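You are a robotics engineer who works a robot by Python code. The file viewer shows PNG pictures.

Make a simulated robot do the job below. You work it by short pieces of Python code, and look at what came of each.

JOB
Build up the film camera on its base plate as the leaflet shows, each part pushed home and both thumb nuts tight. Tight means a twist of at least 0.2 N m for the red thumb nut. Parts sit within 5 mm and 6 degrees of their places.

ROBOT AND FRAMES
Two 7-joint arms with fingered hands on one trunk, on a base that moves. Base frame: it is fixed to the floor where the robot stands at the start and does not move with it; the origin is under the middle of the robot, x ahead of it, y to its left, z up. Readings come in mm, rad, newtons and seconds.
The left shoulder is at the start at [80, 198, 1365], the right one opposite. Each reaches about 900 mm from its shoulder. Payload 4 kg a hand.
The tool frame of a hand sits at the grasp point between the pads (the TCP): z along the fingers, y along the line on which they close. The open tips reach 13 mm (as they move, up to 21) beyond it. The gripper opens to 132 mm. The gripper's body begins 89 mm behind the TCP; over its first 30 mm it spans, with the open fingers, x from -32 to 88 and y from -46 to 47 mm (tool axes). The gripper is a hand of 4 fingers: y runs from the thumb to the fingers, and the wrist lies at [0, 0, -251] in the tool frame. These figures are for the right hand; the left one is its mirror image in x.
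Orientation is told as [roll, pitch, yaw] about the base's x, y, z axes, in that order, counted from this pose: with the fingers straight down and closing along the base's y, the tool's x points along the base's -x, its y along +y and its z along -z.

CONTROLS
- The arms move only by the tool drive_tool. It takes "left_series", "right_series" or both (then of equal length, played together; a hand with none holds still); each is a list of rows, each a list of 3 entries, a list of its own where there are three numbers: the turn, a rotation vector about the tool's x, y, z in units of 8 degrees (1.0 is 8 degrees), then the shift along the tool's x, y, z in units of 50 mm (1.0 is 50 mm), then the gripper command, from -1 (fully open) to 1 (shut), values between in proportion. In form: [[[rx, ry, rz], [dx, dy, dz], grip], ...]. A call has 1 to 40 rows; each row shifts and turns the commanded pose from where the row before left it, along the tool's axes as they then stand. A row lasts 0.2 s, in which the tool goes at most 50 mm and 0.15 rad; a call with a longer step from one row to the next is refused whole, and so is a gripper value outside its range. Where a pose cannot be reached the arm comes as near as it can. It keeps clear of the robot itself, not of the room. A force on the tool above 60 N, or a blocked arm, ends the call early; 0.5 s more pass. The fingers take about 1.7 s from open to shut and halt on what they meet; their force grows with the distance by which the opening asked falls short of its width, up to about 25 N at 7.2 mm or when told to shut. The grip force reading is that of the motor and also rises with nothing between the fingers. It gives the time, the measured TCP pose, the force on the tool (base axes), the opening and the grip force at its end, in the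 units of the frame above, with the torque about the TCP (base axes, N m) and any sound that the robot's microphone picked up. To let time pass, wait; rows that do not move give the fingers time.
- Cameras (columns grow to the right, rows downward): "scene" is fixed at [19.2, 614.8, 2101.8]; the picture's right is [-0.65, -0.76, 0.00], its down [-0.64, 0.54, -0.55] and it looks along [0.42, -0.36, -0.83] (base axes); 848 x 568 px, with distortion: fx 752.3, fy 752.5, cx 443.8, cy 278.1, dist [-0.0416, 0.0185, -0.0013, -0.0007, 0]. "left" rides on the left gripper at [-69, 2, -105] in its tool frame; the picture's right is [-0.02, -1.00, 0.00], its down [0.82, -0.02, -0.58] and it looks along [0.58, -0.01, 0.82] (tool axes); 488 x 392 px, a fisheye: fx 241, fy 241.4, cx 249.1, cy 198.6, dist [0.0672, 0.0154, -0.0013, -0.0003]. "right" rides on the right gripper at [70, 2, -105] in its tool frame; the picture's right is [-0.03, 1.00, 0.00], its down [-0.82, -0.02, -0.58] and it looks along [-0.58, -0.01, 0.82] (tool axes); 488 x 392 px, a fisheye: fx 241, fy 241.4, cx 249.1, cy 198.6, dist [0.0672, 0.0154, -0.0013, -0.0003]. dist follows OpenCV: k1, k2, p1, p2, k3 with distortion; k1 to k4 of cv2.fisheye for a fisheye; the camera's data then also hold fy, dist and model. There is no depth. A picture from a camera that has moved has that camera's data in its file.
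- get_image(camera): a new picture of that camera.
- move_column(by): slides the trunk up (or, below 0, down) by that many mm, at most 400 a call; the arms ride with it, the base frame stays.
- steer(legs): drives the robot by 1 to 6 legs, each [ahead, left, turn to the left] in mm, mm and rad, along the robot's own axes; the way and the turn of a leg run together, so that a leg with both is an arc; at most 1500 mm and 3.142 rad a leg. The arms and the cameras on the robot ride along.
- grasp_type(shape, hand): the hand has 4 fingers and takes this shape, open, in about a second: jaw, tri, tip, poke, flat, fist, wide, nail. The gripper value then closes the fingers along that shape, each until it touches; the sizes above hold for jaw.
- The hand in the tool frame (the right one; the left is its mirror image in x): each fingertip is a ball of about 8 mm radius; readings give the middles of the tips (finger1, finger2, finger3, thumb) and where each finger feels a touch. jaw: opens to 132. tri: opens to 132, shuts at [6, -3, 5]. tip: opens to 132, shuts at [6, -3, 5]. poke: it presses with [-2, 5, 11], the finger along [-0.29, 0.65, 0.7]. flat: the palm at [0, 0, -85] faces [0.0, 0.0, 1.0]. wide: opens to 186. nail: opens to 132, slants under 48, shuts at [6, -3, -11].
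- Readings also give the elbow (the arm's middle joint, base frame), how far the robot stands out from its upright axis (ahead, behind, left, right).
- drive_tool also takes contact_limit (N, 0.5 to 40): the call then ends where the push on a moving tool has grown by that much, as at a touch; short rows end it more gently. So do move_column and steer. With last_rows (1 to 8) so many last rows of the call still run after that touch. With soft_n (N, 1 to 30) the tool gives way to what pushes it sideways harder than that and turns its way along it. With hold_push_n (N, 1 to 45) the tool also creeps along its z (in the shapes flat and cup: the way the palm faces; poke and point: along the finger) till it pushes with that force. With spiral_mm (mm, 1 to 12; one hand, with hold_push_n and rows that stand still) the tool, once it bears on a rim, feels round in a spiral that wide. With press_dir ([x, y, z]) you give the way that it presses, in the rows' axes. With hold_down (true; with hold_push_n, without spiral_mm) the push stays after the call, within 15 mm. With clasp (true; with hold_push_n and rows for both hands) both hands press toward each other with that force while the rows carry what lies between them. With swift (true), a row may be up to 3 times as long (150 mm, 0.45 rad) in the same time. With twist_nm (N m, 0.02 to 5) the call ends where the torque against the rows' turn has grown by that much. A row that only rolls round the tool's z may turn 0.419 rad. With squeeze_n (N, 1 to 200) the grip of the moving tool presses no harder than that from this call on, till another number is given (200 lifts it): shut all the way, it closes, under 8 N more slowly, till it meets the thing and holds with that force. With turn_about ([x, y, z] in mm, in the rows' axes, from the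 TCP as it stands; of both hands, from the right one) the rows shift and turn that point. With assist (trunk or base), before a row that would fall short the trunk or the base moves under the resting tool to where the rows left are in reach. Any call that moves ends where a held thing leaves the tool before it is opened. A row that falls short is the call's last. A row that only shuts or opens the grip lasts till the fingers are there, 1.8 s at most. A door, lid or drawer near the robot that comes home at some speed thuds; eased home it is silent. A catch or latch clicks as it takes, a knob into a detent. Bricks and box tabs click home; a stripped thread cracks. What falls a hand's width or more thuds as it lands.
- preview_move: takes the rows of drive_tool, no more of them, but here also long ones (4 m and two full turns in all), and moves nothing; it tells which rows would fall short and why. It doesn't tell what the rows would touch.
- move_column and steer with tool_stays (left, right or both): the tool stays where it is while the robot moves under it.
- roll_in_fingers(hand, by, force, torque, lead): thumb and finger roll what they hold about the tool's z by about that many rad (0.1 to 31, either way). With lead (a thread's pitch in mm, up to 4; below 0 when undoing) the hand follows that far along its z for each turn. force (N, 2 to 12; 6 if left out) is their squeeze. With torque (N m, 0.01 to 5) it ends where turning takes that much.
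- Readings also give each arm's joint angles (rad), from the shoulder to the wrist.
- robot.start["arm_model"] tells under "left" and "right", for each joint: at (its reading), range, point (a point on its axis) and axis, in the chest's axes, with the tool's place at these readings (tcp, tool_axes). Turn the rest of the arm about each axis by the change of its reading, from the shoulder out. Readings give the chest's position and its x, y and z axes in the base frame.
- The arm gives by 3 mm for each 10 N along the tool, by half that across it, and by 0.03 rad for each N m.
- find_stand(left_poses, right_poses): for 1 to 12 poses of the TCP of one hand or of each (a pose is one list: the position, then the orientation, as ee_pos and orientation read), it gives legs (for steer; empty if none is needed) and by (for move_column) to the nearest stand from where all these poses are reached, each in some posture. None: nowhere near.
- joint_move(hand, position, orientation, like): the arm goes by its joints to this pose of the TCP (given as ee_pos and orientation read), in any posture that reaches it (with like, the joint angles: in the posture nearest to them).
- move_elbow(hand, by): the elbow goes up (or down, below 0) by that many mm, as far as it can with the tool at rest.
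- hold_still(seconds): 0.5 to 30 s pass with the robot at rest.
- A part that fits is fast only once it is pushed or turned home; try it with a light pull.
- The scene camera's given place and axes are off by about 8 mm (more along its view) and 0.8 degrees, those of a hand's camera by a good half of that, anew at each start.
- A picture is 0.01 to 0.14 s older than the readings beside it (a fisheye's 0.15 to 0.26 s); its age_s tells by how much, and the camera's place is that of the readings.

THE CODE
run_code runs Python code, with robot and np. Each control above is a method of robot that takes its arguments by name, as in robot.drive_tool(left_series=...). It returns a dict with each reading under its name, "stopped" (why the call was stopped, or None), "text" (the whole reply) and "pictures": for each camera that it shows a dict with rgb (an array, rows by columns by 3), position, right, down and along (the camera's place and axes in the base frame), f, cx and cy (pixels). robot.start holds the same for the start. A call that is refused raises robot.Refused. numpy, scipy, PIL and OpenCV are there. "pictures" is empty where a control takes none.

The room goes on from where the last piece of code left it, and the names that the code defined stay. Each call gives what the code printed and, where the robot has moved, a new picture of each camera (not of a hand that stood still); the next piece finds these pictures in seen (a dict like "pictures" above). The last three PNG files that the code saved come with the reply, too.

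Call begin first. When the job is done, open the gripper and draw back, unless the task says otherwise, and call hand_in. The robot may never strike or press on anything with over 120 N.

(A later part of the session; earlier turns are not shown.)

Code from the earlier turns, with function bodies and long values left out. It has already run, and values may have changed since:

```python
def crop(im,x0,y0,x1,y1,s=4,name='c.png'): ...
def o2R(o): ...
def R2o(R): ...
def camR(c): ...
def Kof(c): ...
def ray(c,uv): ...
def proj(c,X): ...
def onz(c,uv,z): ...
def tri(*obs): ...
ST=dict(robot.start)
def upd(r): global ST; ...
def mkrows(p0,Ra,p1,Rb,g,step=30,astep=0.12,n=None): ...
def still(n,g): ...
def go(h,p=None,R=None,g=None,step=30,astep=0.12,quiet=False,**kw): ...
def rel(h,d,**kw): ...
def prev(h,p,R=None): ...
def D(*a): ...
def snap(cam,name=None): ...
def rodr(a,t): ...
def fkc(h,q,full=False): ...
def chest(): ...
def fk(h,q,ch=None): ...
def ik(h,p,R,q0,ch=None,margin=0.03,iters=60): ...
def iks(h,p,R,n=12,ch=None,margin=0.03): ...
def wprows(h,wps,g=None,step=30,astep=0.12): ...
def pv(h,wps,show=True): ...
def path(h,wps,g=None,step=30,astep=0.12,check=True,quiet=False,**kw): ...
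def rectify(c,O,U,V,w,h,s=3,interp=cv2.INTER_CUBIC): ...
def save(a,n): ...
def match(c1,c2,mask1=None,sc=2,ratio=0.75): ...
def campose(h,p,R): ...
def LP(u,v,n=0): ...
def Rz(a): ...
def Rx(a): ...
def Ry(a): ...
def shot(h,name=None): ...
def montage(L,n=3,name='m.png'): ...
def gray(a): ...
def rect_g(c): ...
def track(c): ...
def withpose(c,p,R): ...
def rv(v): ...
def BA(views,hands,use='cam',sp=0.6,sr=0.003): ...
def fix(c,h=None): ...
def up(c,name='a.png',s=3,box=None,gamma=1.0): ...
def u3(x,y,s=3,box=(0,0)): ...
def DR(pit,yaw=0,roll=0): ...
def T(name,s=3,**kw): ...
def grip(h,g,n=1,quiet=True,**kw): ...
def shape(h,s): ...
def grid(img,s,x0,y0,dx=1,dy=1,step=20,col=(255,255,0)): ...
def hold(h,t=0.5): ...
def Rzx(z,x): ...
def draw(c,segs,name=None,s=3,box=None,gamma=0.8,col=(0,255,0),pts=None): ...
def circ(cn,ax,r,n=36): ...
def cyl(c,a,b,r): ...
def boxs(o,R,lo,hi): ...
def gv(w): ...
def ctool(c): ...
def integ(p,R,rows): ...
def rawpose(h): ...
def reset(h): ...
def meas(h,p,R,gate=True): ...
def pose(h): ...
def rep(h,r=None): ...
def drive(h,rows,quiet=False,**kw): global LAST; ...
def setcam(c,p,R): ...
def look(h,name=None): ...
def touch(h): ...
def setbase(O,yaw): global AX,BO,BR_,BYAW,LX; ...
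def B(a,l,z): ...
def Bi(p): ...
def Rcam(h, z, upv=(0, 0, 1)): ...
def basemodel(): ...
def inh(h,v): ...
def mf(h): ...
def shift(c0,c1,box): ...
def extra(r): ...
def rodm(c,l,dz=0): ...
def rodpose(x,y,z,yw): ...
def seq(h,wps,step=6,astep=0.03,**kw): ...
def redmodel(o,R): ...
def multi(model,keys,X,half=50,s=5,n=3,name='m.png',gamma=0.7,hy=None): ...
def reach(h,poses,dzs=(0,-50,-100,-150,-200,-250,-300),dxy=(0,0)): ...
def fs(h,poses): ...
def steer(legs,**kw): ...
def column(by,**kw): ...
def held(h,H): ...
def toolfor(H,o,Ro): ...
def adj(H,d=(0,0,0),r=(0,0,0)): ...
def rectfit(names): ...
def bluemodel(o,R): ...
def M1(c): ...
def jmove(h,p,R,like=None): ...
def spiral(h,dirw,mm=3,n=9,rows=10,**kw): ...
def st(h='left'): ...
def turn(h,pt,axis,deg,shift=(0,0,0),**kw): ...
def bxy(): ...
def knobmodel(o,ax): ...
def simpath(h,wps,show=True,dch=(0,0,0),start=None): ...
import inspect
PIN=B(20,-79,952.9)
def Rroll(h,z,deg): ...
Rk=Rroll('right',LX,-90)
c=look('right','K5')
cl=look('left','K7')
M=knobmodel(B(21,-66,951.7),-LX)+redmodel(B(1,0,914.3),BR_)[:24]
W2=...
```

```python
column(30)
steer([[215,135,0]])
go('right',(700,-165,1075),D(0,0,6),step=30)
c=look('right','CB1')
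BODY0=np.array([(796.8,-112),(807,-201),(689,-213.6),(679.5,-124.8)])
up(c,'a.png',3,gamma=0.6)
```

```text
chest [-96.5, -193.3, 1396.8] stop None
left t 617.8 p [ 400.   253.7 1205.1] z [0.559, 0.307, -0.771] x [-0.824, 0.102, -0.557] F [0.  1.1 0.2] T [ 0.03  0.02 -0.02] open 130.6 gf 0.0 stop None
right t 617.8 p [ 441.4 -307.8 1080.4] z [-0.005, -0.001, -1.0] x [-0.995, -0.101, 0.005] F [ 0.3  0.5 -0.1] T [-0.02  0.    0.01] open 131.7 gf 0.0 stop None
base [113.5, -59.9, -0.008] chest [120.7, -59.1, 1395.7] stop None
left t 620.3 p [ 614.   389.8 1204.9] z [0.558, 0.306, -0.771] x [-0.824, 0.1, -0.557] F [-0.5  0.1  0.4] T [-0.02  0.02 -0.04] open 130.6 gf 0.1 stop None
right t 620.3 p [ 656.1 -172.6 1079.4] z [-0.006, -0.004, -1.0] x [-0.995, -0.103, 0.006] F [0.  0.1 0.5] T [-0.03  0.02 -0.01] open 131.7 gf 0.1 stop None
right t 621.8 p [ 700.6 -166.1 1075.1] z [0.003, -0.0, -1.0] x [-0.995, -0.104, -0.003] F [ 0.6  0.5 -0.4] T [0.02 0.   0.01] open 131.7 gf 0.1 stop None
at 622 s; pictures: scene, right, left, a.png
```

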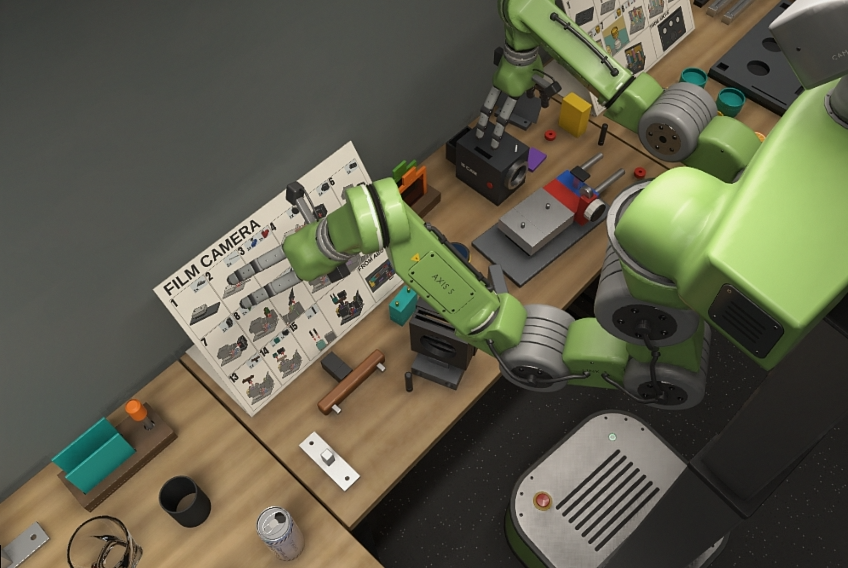

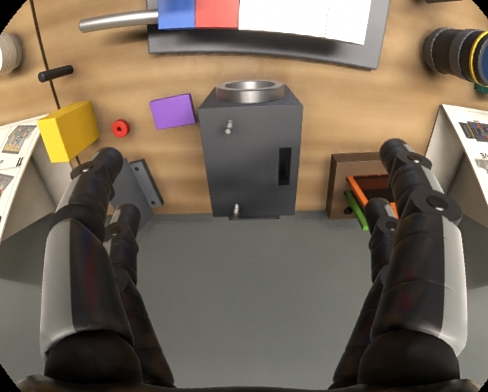

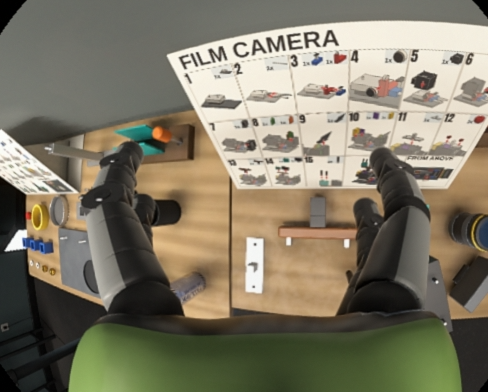

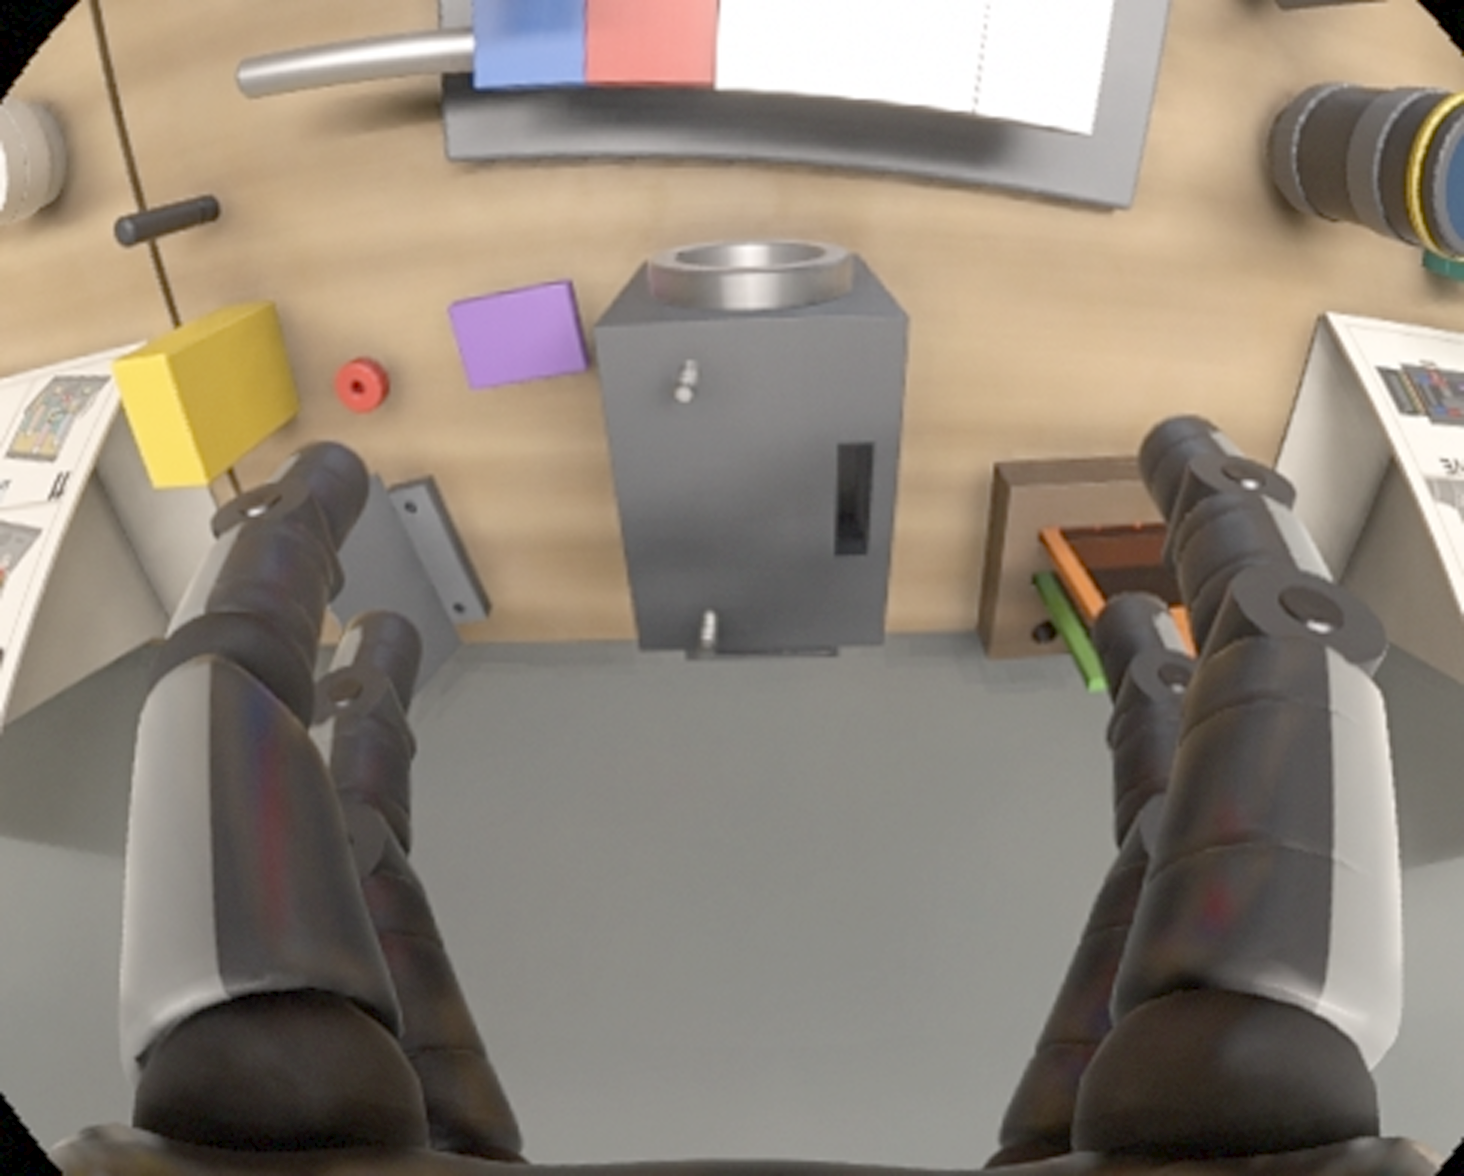

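```python
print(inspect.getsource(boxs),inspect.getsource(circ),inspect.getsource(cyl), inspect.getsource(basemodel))
def bodymodel(o,R,holes=False):
    S=boxs(o,R,(-59,-45,0),(59,45,107))
    for a in (59,68): S+=[circ(o+R@[a,0,63],R[:,0],32)]
    S+=[circ(o+R@[68,0,63],R[:,0],23)]
    for a in(-45,45): S+=[[o+R@[a,17,107],o+R@[a,17,126]]]
    S+=boxs(o,R,(-20,-36.5,106.9),(20,-26,107))
    S+=boxs(o,R,(-100,-34,0),(-59,34,65))
    return S
def yawR(deg): return Rz(deg)
Ob=np.array([743.1,-162.8,862.]);Rb=Rz(186.1)
multi(bodymodel(Ob,Rb),['CB1','SR1','SR2','S4','K2','SL2'],Ob+[0,0,55],half=70,s=4,n=3)
print(ST['left_elbow'])
```

```text
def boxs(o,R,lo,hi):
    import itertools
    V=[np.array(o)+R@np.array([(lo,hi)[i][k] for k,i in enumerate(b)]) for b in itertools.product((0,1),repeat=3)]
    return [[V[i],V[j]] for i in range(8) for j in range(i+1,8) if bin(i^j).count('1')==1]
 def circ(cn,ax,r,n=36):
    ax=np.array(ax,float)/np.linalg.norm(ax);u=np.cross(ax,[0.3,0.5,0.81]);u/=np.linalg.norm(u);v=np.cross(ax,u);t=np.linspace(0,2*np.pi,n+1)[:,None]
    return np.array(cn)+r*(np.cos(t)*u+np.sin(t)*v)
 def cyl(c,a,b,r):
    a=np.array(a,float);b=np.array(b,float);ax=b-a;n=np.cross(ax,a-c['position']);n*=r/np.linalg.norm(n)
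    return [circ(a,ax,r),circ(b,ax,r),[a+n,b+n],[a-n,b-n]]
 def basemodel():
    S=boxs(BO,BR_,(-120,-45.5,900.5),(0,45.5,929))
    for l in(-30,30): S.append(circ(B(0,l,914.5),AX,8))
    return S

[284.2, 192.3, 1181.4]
at 622 s; pictures: m.png
```

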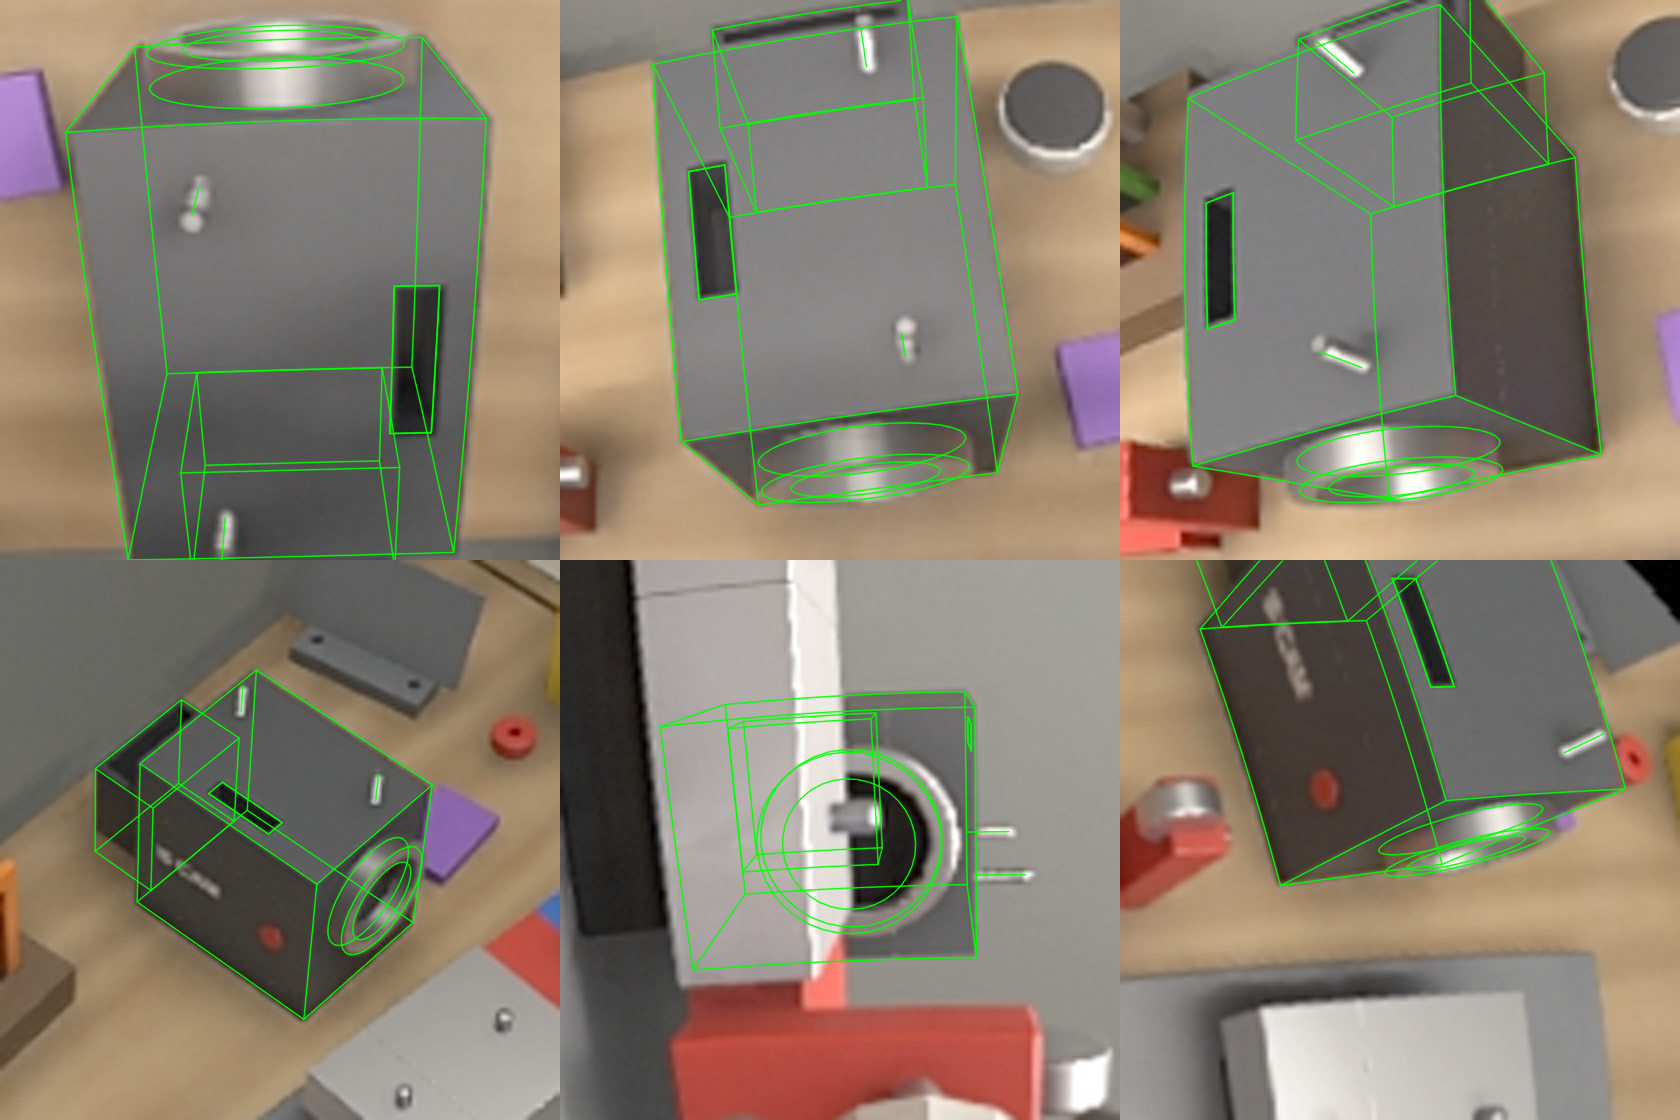

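```python
def bodymodel(o,R):
    S=boxs(o,R,(-59,-45,0),(59,45,107))
    for a in (59,70): S+=[circ(o+R@[a,0,68],R[:,0],33)]
    S+=[circ(o+R@[70,0,68],R[:,0],24)]
    for a in(-45,45): S+=[[o+R@[a,17,107],o+R@[a,17,127]]]
    S+=boxs(o,R,(-20,-36.5,106.9),(20,-26,107))
    S+=boxs(o,R,(-100,-34,0),(-59,34,65))
    return S
Pg=Ob+Rb@[-2,0,74];Rg=D(0,0,6.1)
path('right',[(Pg+[0,0,100],Rg)],g=-1)
go('right',Pg,Rg,step=15,contact_limit=6)
grip('right',1,quiet=False,squeeze_n=200)
grip('right',1,2,quiet=False)
print(ST['right_fingertips'],touch('right'));mf('right')
c=look('right','CB2')
draw(c,bodymodel(Ob,Rb),'a.png',3,gamma=0.6)
```

```text
right t 623.3 p [ 745.  -162.9 1035.7] z [-0.0, 0.001, -1.0] x [-0.994, -0.106, 0.0] F [-0.1 -0.3  0.1] T [0.02 0.01 0.03] open 131.7 gf 0.1 stop None
right t 628.3 p [ 744.6 -162.1  936.3] z [0.0, 0.001, -1.0] x [-0.994, -0.105, -0.0] F [-0.8 -0.2 -0.5] T [-0.02  0.01 -0.03] open 131.7 gf 0.0 stop None
right t 630.8 p [ 744.4 -161.8  936.5] z [0.0, 0.001, -1.0] x [-0.994, -0.105, -0.0] F [-0.4  0.8  1. ] T [-0.04  0.01  0.05] open 85.0 gf 24.5 stop None
right t 631.4 p [ 744.2 -161.6  936.6] z [0.0, 0.002, -1.0] x [-0.994, -0.105, -0.001] F [-0.3  0.  -0.4] T [0.02 0.01 0.06] open 81.9 gf 24.9 stop None
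[[18.1, 49.6, 5.5], [-18.2, 48.7, 4.8], [-18.2, -51.5, 6.5], [18.2, -50.6, 4.4]] {'right_touch': [[18.1, 44.0, 5.5], [-17.7, 43.9, 5.4], [-18.7, -45.9, 6.0], [17.9, -44.8, 5.3]]}
meanF [-0.24  0.71  0.07] T [-0.01 -0.05  0.03] B [-20.6 169.3 936.6]
at 632 s; pictures: scene, right, a.png
```

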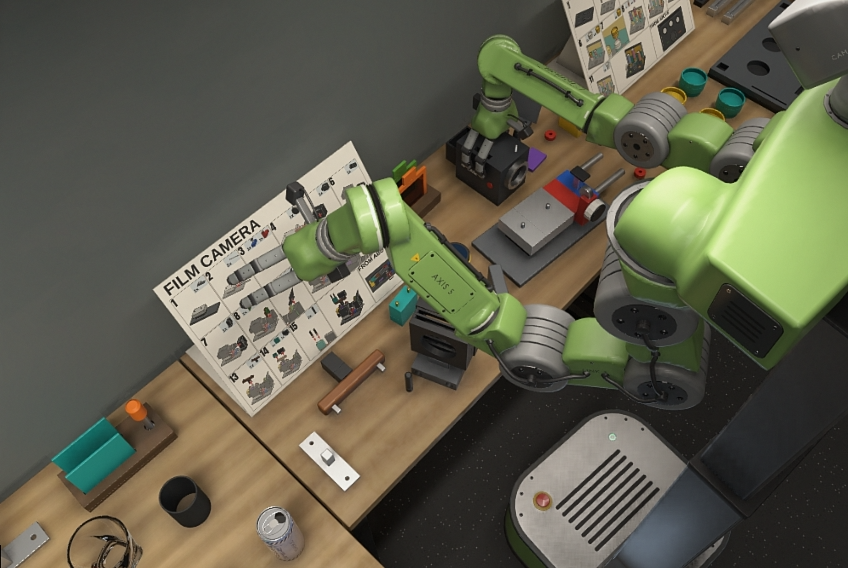

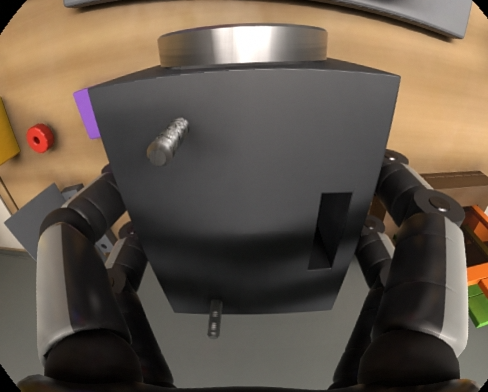

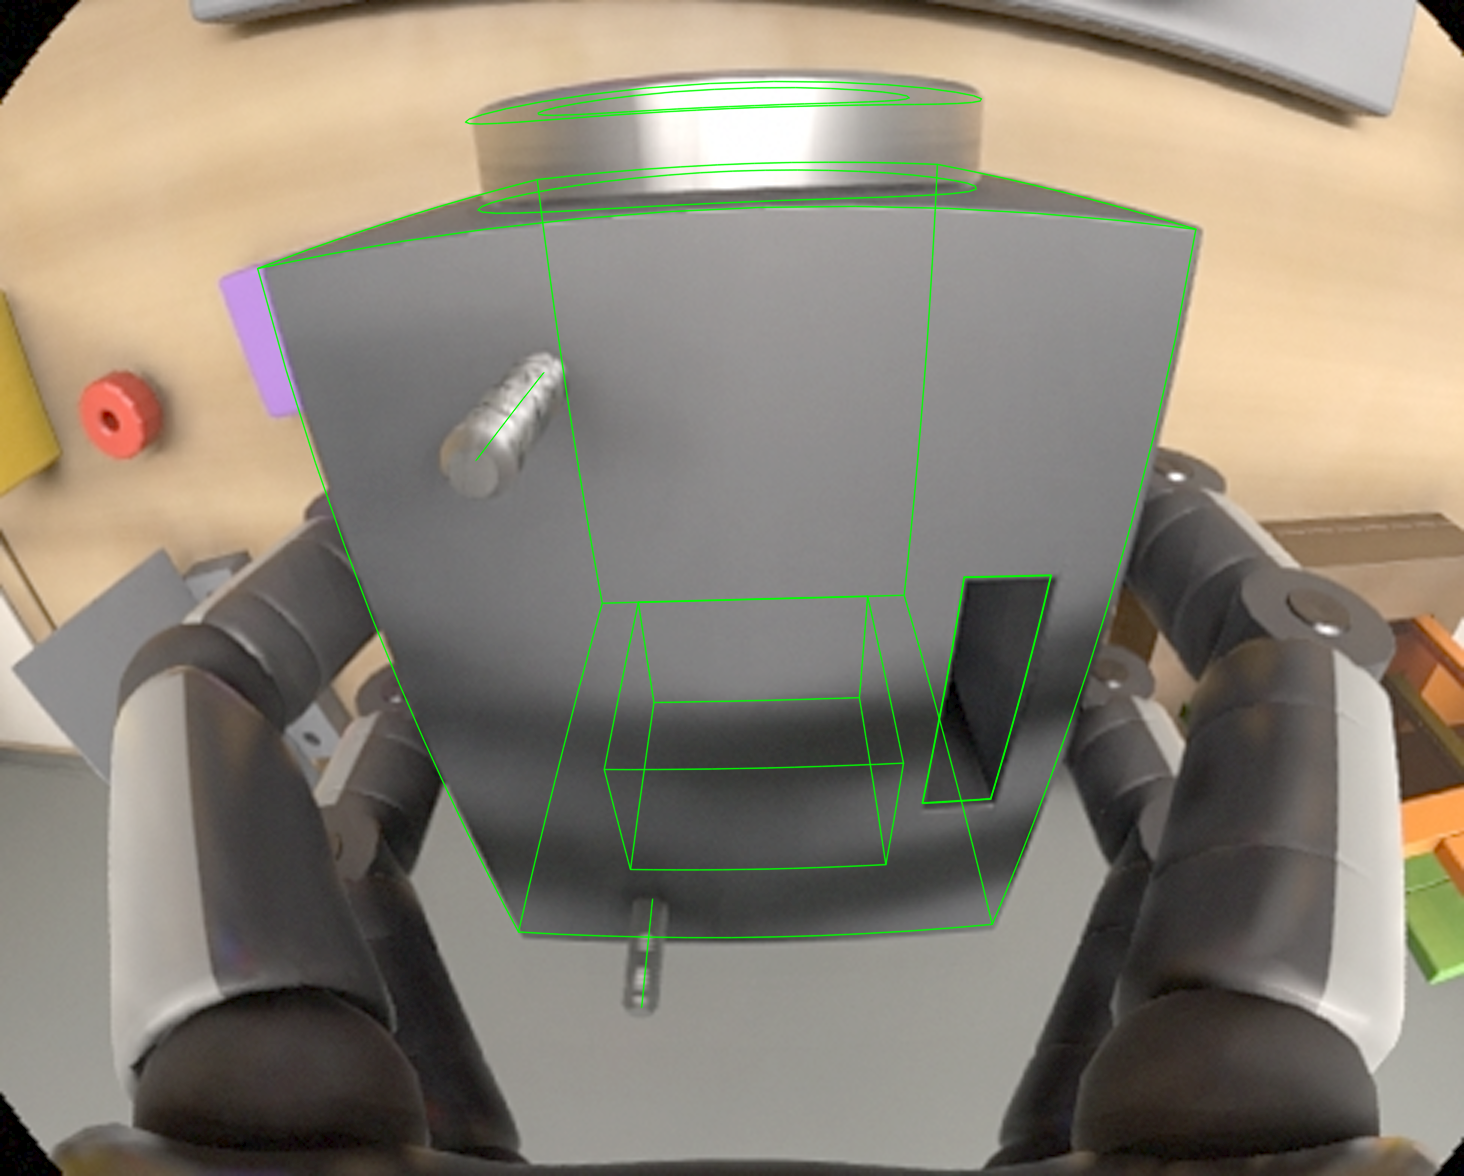

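```python
p,R=pose('right');HB=(R.T@(Ob-p),R.T@Rb);print(HB)
rel('right',[0,0,15],step=4)
mf('right')
c=look('right','CB3')
draw(c,bodymodel(*held('right',HB)),'a.png',3,gamma=0.6)
```

```text
(array([ 1.11, -1.28, 74.66]), array([[ 1., -0., -0.],
       [-0., -1.,  0.],
       [-0., -0., -1.]]))
right t 633.6 p [ 743.8 -162.5  951.3] z [-0.002, 0.003, -1.0] x [-0.995, -0.103, 0.002] F [  0.4  -0.3 -11.4] T [0.02 0.02 0.02] open 81.9 gf 25.2 stop None
meanF [ -0.13   0.18 -11.1 ] T [-0.01  0.03  0.  ] B [-19.7 168.9 951.3]
at 635 s; pictures: scene, right, a.png
```

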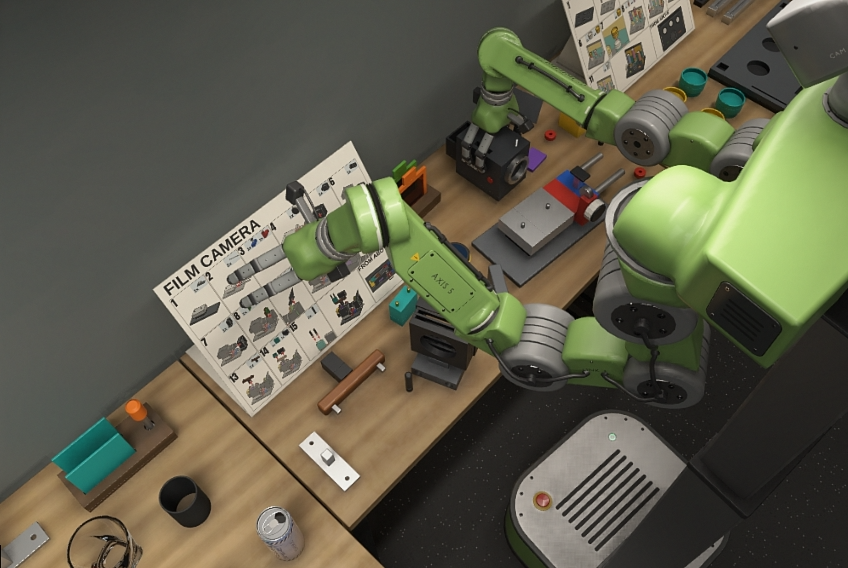

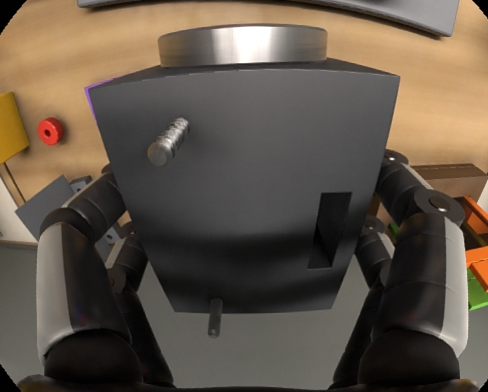

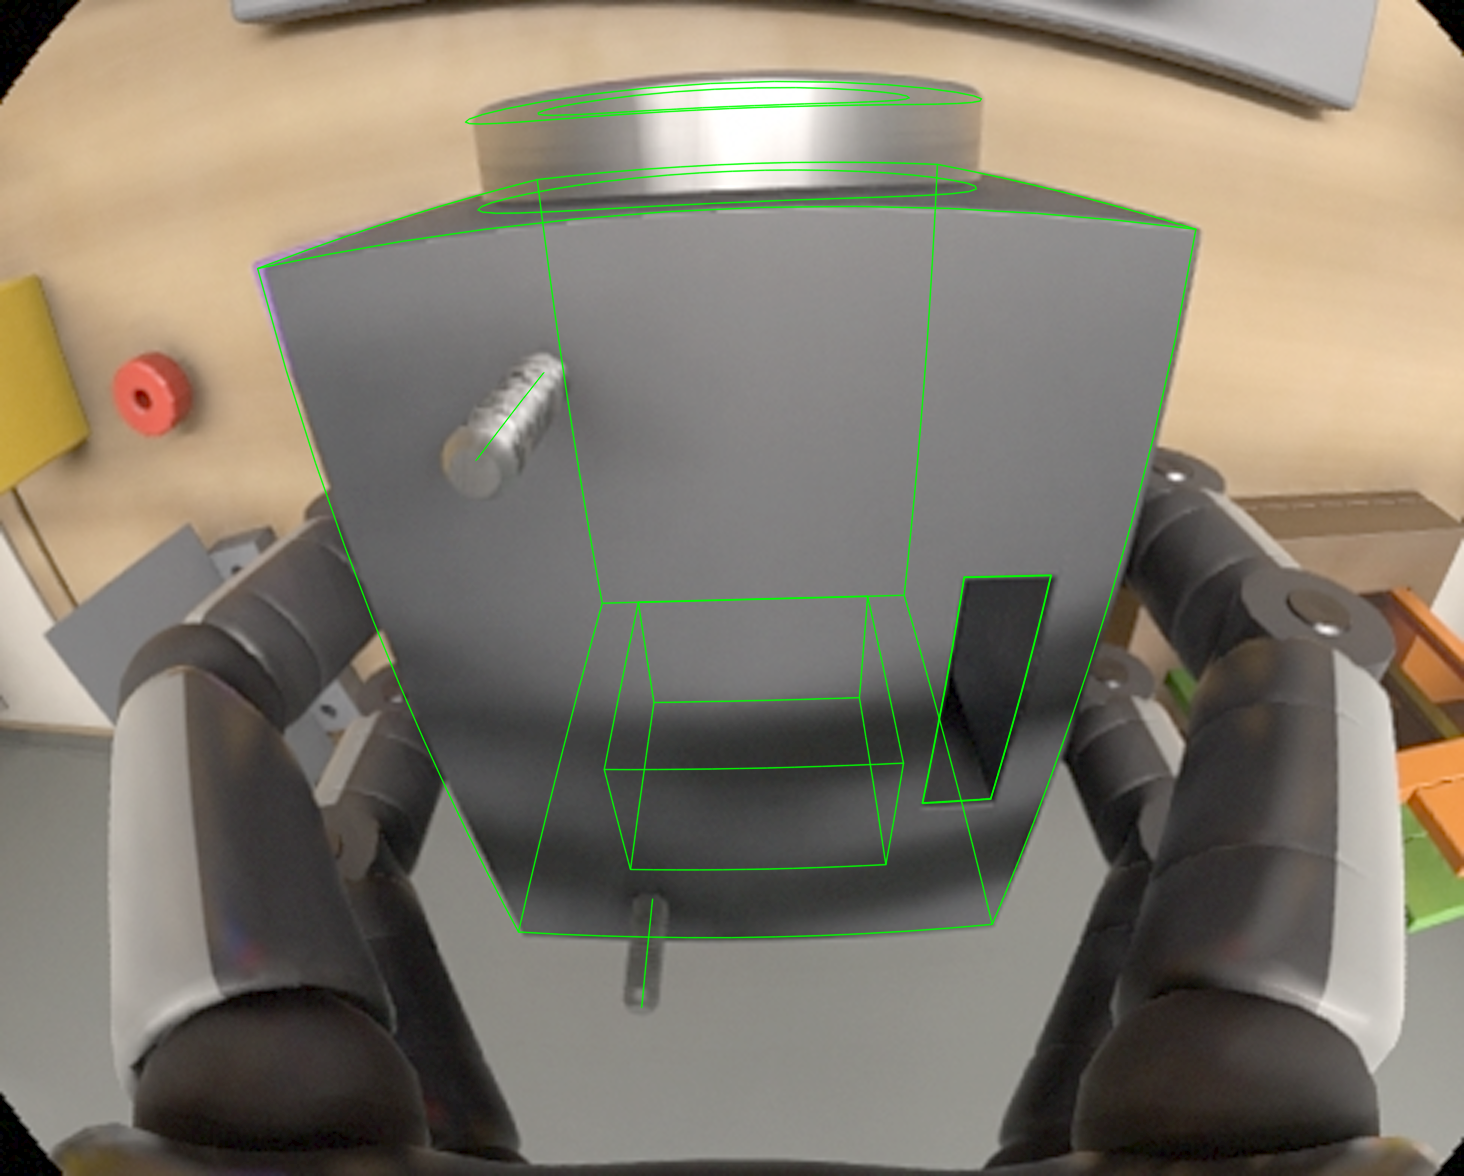

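```python
print(Bi(np.array([572.7,-84.4,939])),Bi(np.array([574.5,-155.5,939])))
def pins(c): return cyl(c,B(-101,0,929),B(-101,0,939),4)+cyl(c,B(-30,0,929),B(-30,0,939),4)+basemodel()
multi(pins,['K3','K2','K5','SR1','SL2','H1'],B(-65,0,934),half=65,s=4,n=3)
```

```text
[-100.93   -0.75  939.  ] [-29.81  -0.25 939.  ]
at 635 s; pictures: m.png
```

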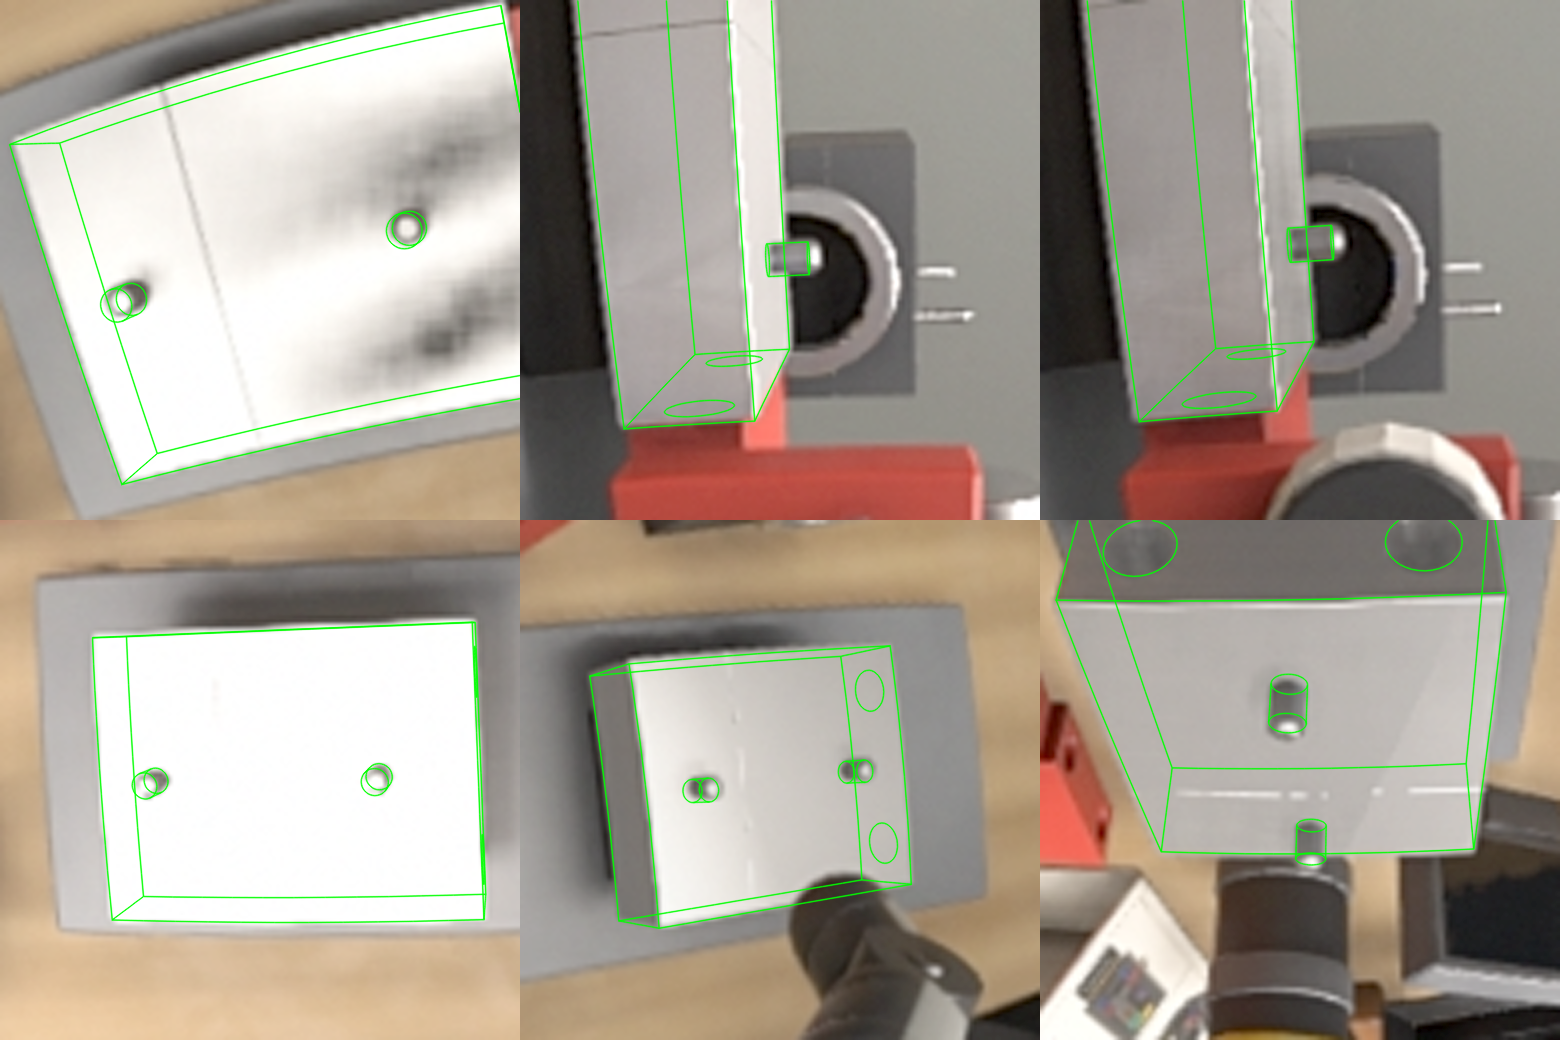

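```python
Pt,Rt=toolfor(HB,B(-60,-0.3,929),BR_);print(Pt,R2o(Rt))
W=[((735,-160,1085),D(0,0,6)),((660,-140,1085),D(0,0,40)),((610,-120,1085),Rt),(Pt+[0,0,60],Rt),(Pt+[0,0,25],Rt)]
simpath('right',W)
path('right',W[:4],step=18,astep=0.08)
mf('right')
c=look('right','CB4')
draw(c,bodymodel(*held('right',HB))+basemodel()+redmodel(B(0.5,0,914.3),BR_),'a.png',3,gamma=0.6)
```

```text
[ 572.77 -124.27 1003.66] [ 0.   -0.    1.59]
q [-0.19  0.46  1.04  0.41  0.94 -2.44 -0.55] err 0.0 min6 2.14 j3rel [ 150. -185. -151.] j4 [ 440. -215. 1272.] wrist [ 735. -160. 1336.]
q [-0.26  0.07  1.34  0.59  1.12 -2.67 -0.89] err 0.0 min6 2.50 j3rel [  89. -195. -168.] j4 [ 377. -213. 1242.] wrist [ 660. -140. 1336.]
q [-0.33 -0.15  1.47  0.73  1.27 -2.83 -1.56] err 0.0 min6 2.70 j3rel [  54. -206. -166.] j4 [ 339. -212. 1227.] wrist [ 611. -120. 1336.]
q [-0.35 -0.35  1.51  0.89  1.25 -2.81 -1.56] err 0.0 min6 2.81 j3rel [  22. -218. -157.] j4 [ 303. -222. 1207.] wrist [ 573. -124. 1315.]
q [-0.35 -0.32  1.32  1.02  1.17 -2.72 -1.64] err 0.0 min6 2.72 j3rel [  27. -216. -159.] j4 [ 300. -223. 1180.] wrist [ 573. -124. 1280.]
right t 641.2 p [ 572.2 -124.2 1064.2] z [-0.001, -0.004, -1.0] x [0.017, -1.0, 0.004] F [ -0.1   0.8 -10.6] T [-0.01  0.02  0.  ] open 81.9 gf 25.0 stop None
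meanF [ -0.16   0.37 -11.06] T [ 0.01 -0.04 -0.01] B [ -61.1   -2.  1064.2]
at 642 s; pictures: scene, right, a.png
```

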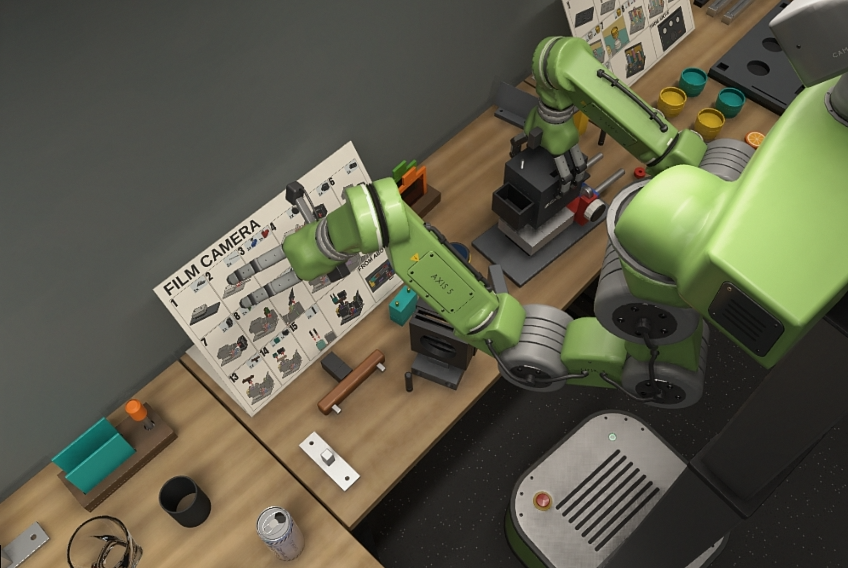

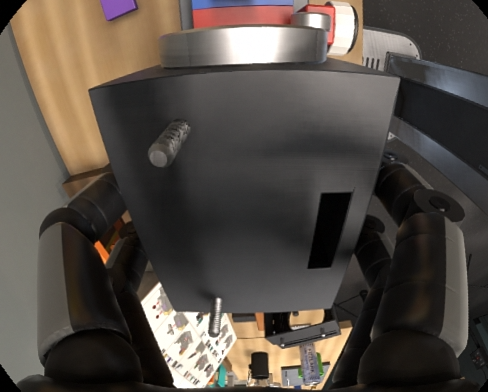

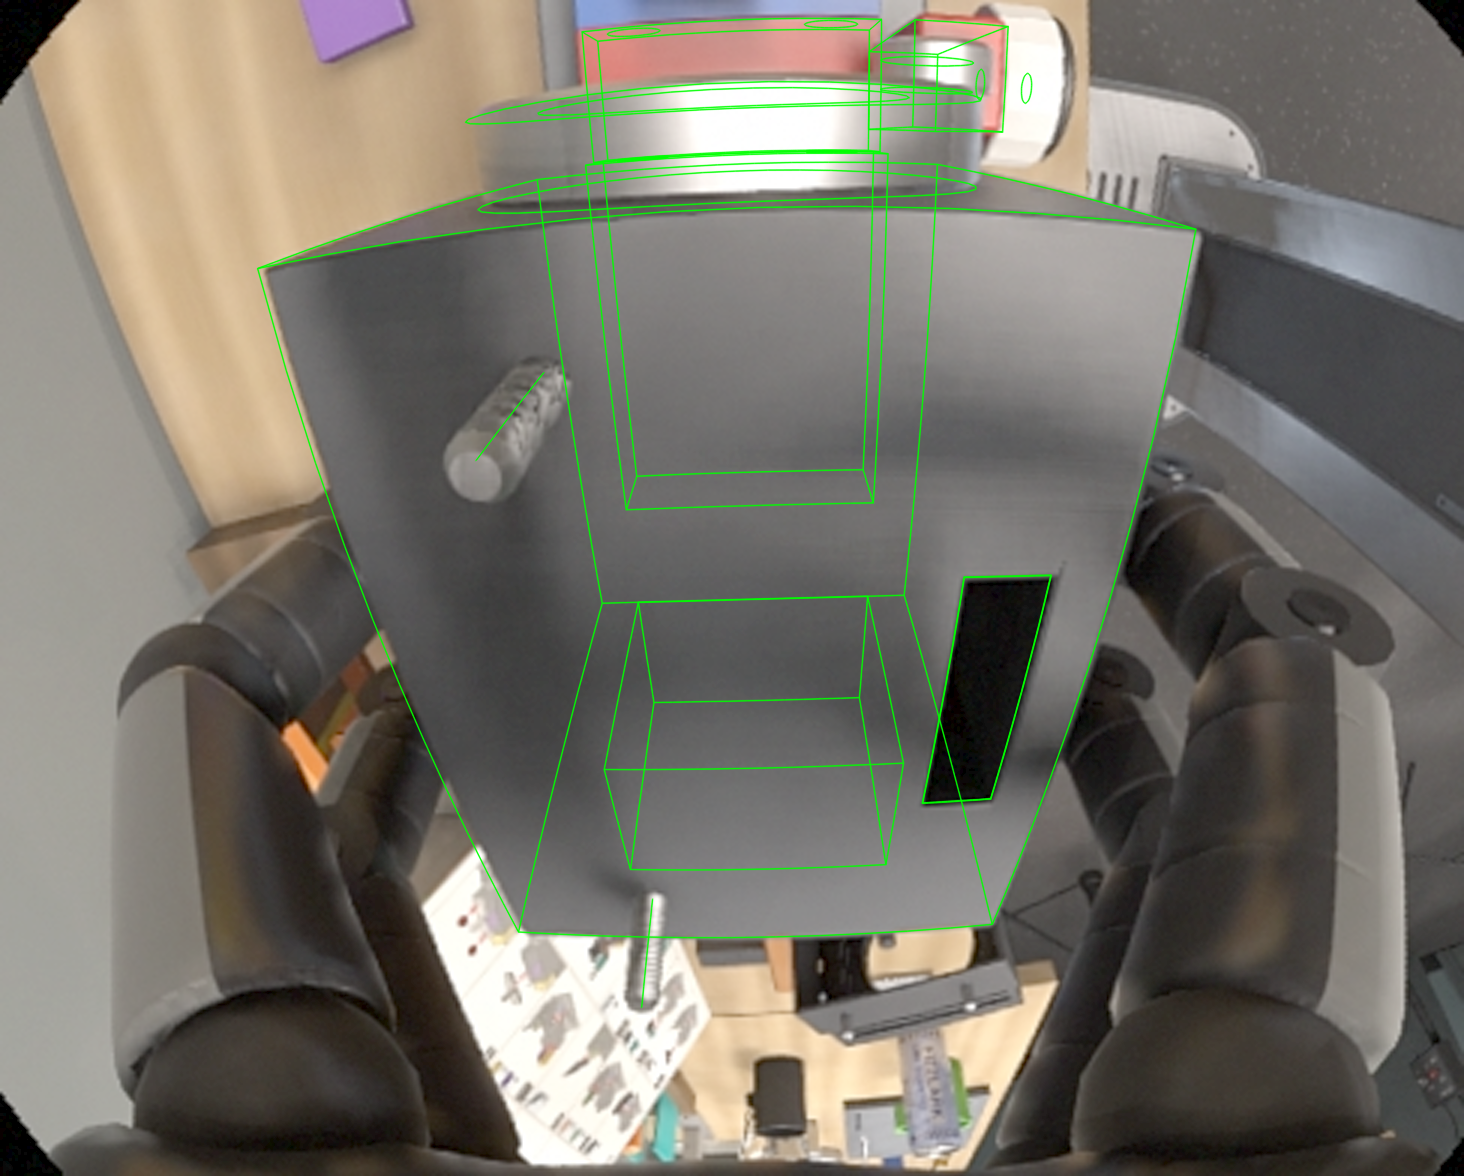

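```python
go('right',Pt+[0,0,20],Rt,step=12)
hold('right');go('right',Pt+[0,0,17],Rt,step=12)
print(Bi(held('right',HB)[0]))
rel('right',[0,0,-20],step=2,contact_limit=5)
mf('right');print(Bi(held('right',HB)[0]))
c=look('right','CB5')
draw(c,bodymodel(*held('right',HB))+basemodel()+redmodel(B(0.5,0,914.3),BR_),'a.png',3,gamma=0.6)
```

```text
right t 643.4 p [ 572.4 -123.9 1023.7] z [-0.003, -0.0, -1.0] x [0.026, -1.0, -0.0] F [  0.2   0.5 -11.8] T [-0.01  0.01 -0.03] open 81.8 gf 25.4 stop None
right t 644.4 p [ 572.6 -124.  1020.8] z [-0.003, -0.001, -1.0] x [0.018, -1.0, 0.001] F [  0.9  -0.7 -11.9] T [-0.03  0.    0.  ] open 81.8 gf 25.2 stop None
[-60.15  -0.57 946.19]
right t 646.8 p [ 572.8 -124.  1008.3] z [-0.006, 0.001, -1.0] x [0.017, -1.0, -0.001] F [ 1.  -0.6 -8.9] T [0.05 0.11 0.02] open 81.8 gf 24.7 stop stopped in row 9 (right hand): the force on the tool changed by as much as was asked; the commanded pose now lies on the row's line, as far along as the tool got
meanF [ 0.31 -0.86 -8.86] T [0.01 0.08 0.01] B [ -61.3   -1.4 1008.3]
[-60.3   -0.54 933.59]
at 648 s; pictures: scene, right, a.png
```

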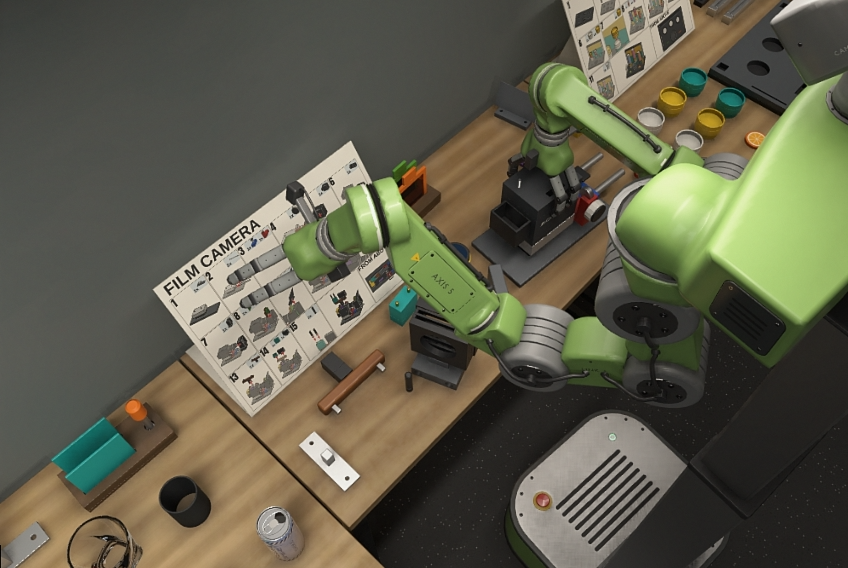

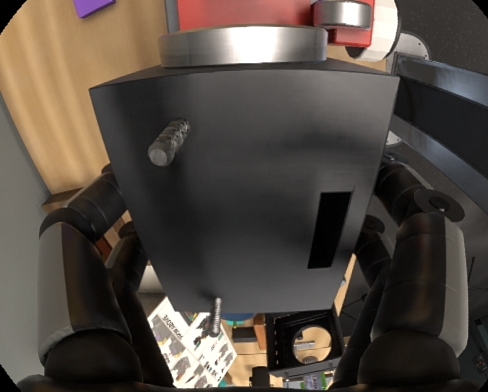

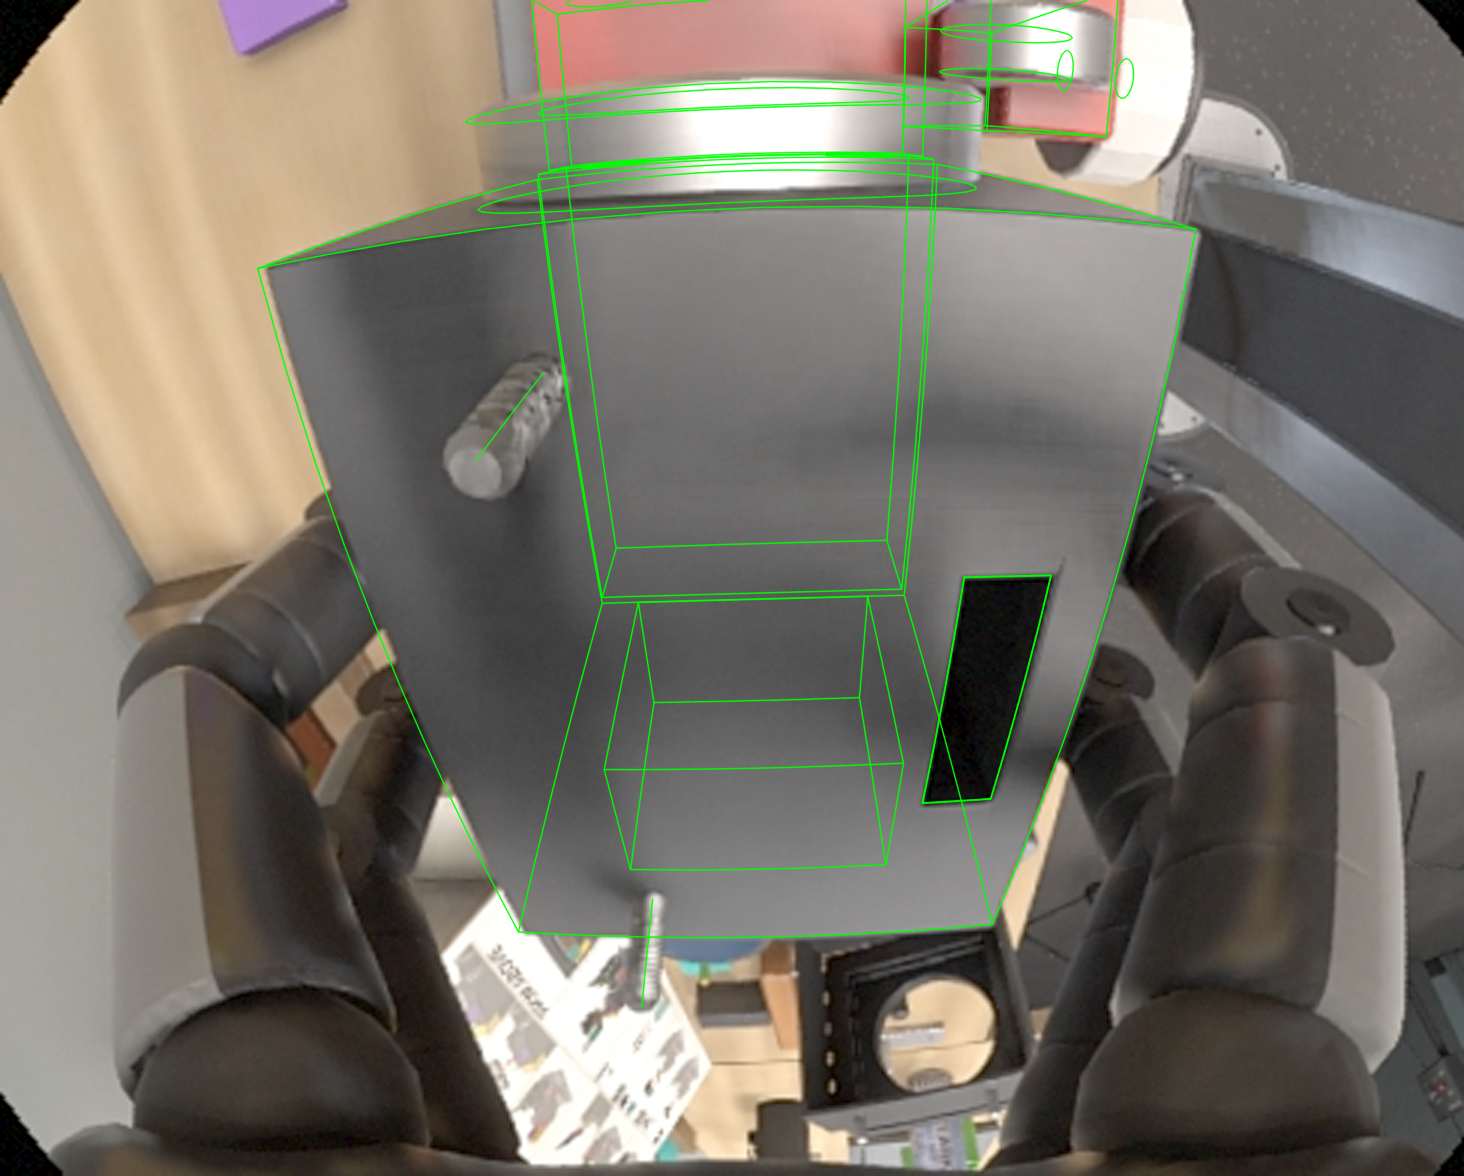

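```python
rel('right',[0,0,-12],step=2,contact_limit=22)
mf('right');print(Bi(held('right',HB)[0]))
c=look('right','CB6')
draw(c,bodymodel(B(-60,-0.3,929),BR_),'a.png',3,gamma=0.6)
```

```text
>> heard: snap
right t 649.7 p [ 573.  -124.4 1008.2] z [-0.006, 0.001, -1.0] x [0.017, -1.0, -0.001] F [ 0.4 -2.4 -6.6] T [0.05 0.08 0.  ] open 81.9 gf 24.6 stop stopped in row 6 (right hand): the force on the tool changed by as much as was asked; the commanded pose now lies on the row's line, as far along as the tool got
meanF [-0.55 -1.56 -6.66] T [0.05 0.09 0.  ] B [ -60.9   -1.2 1008.2]
[-59.9   -0.35 933.57]
at 651 s; pictures: scene, a.png
```

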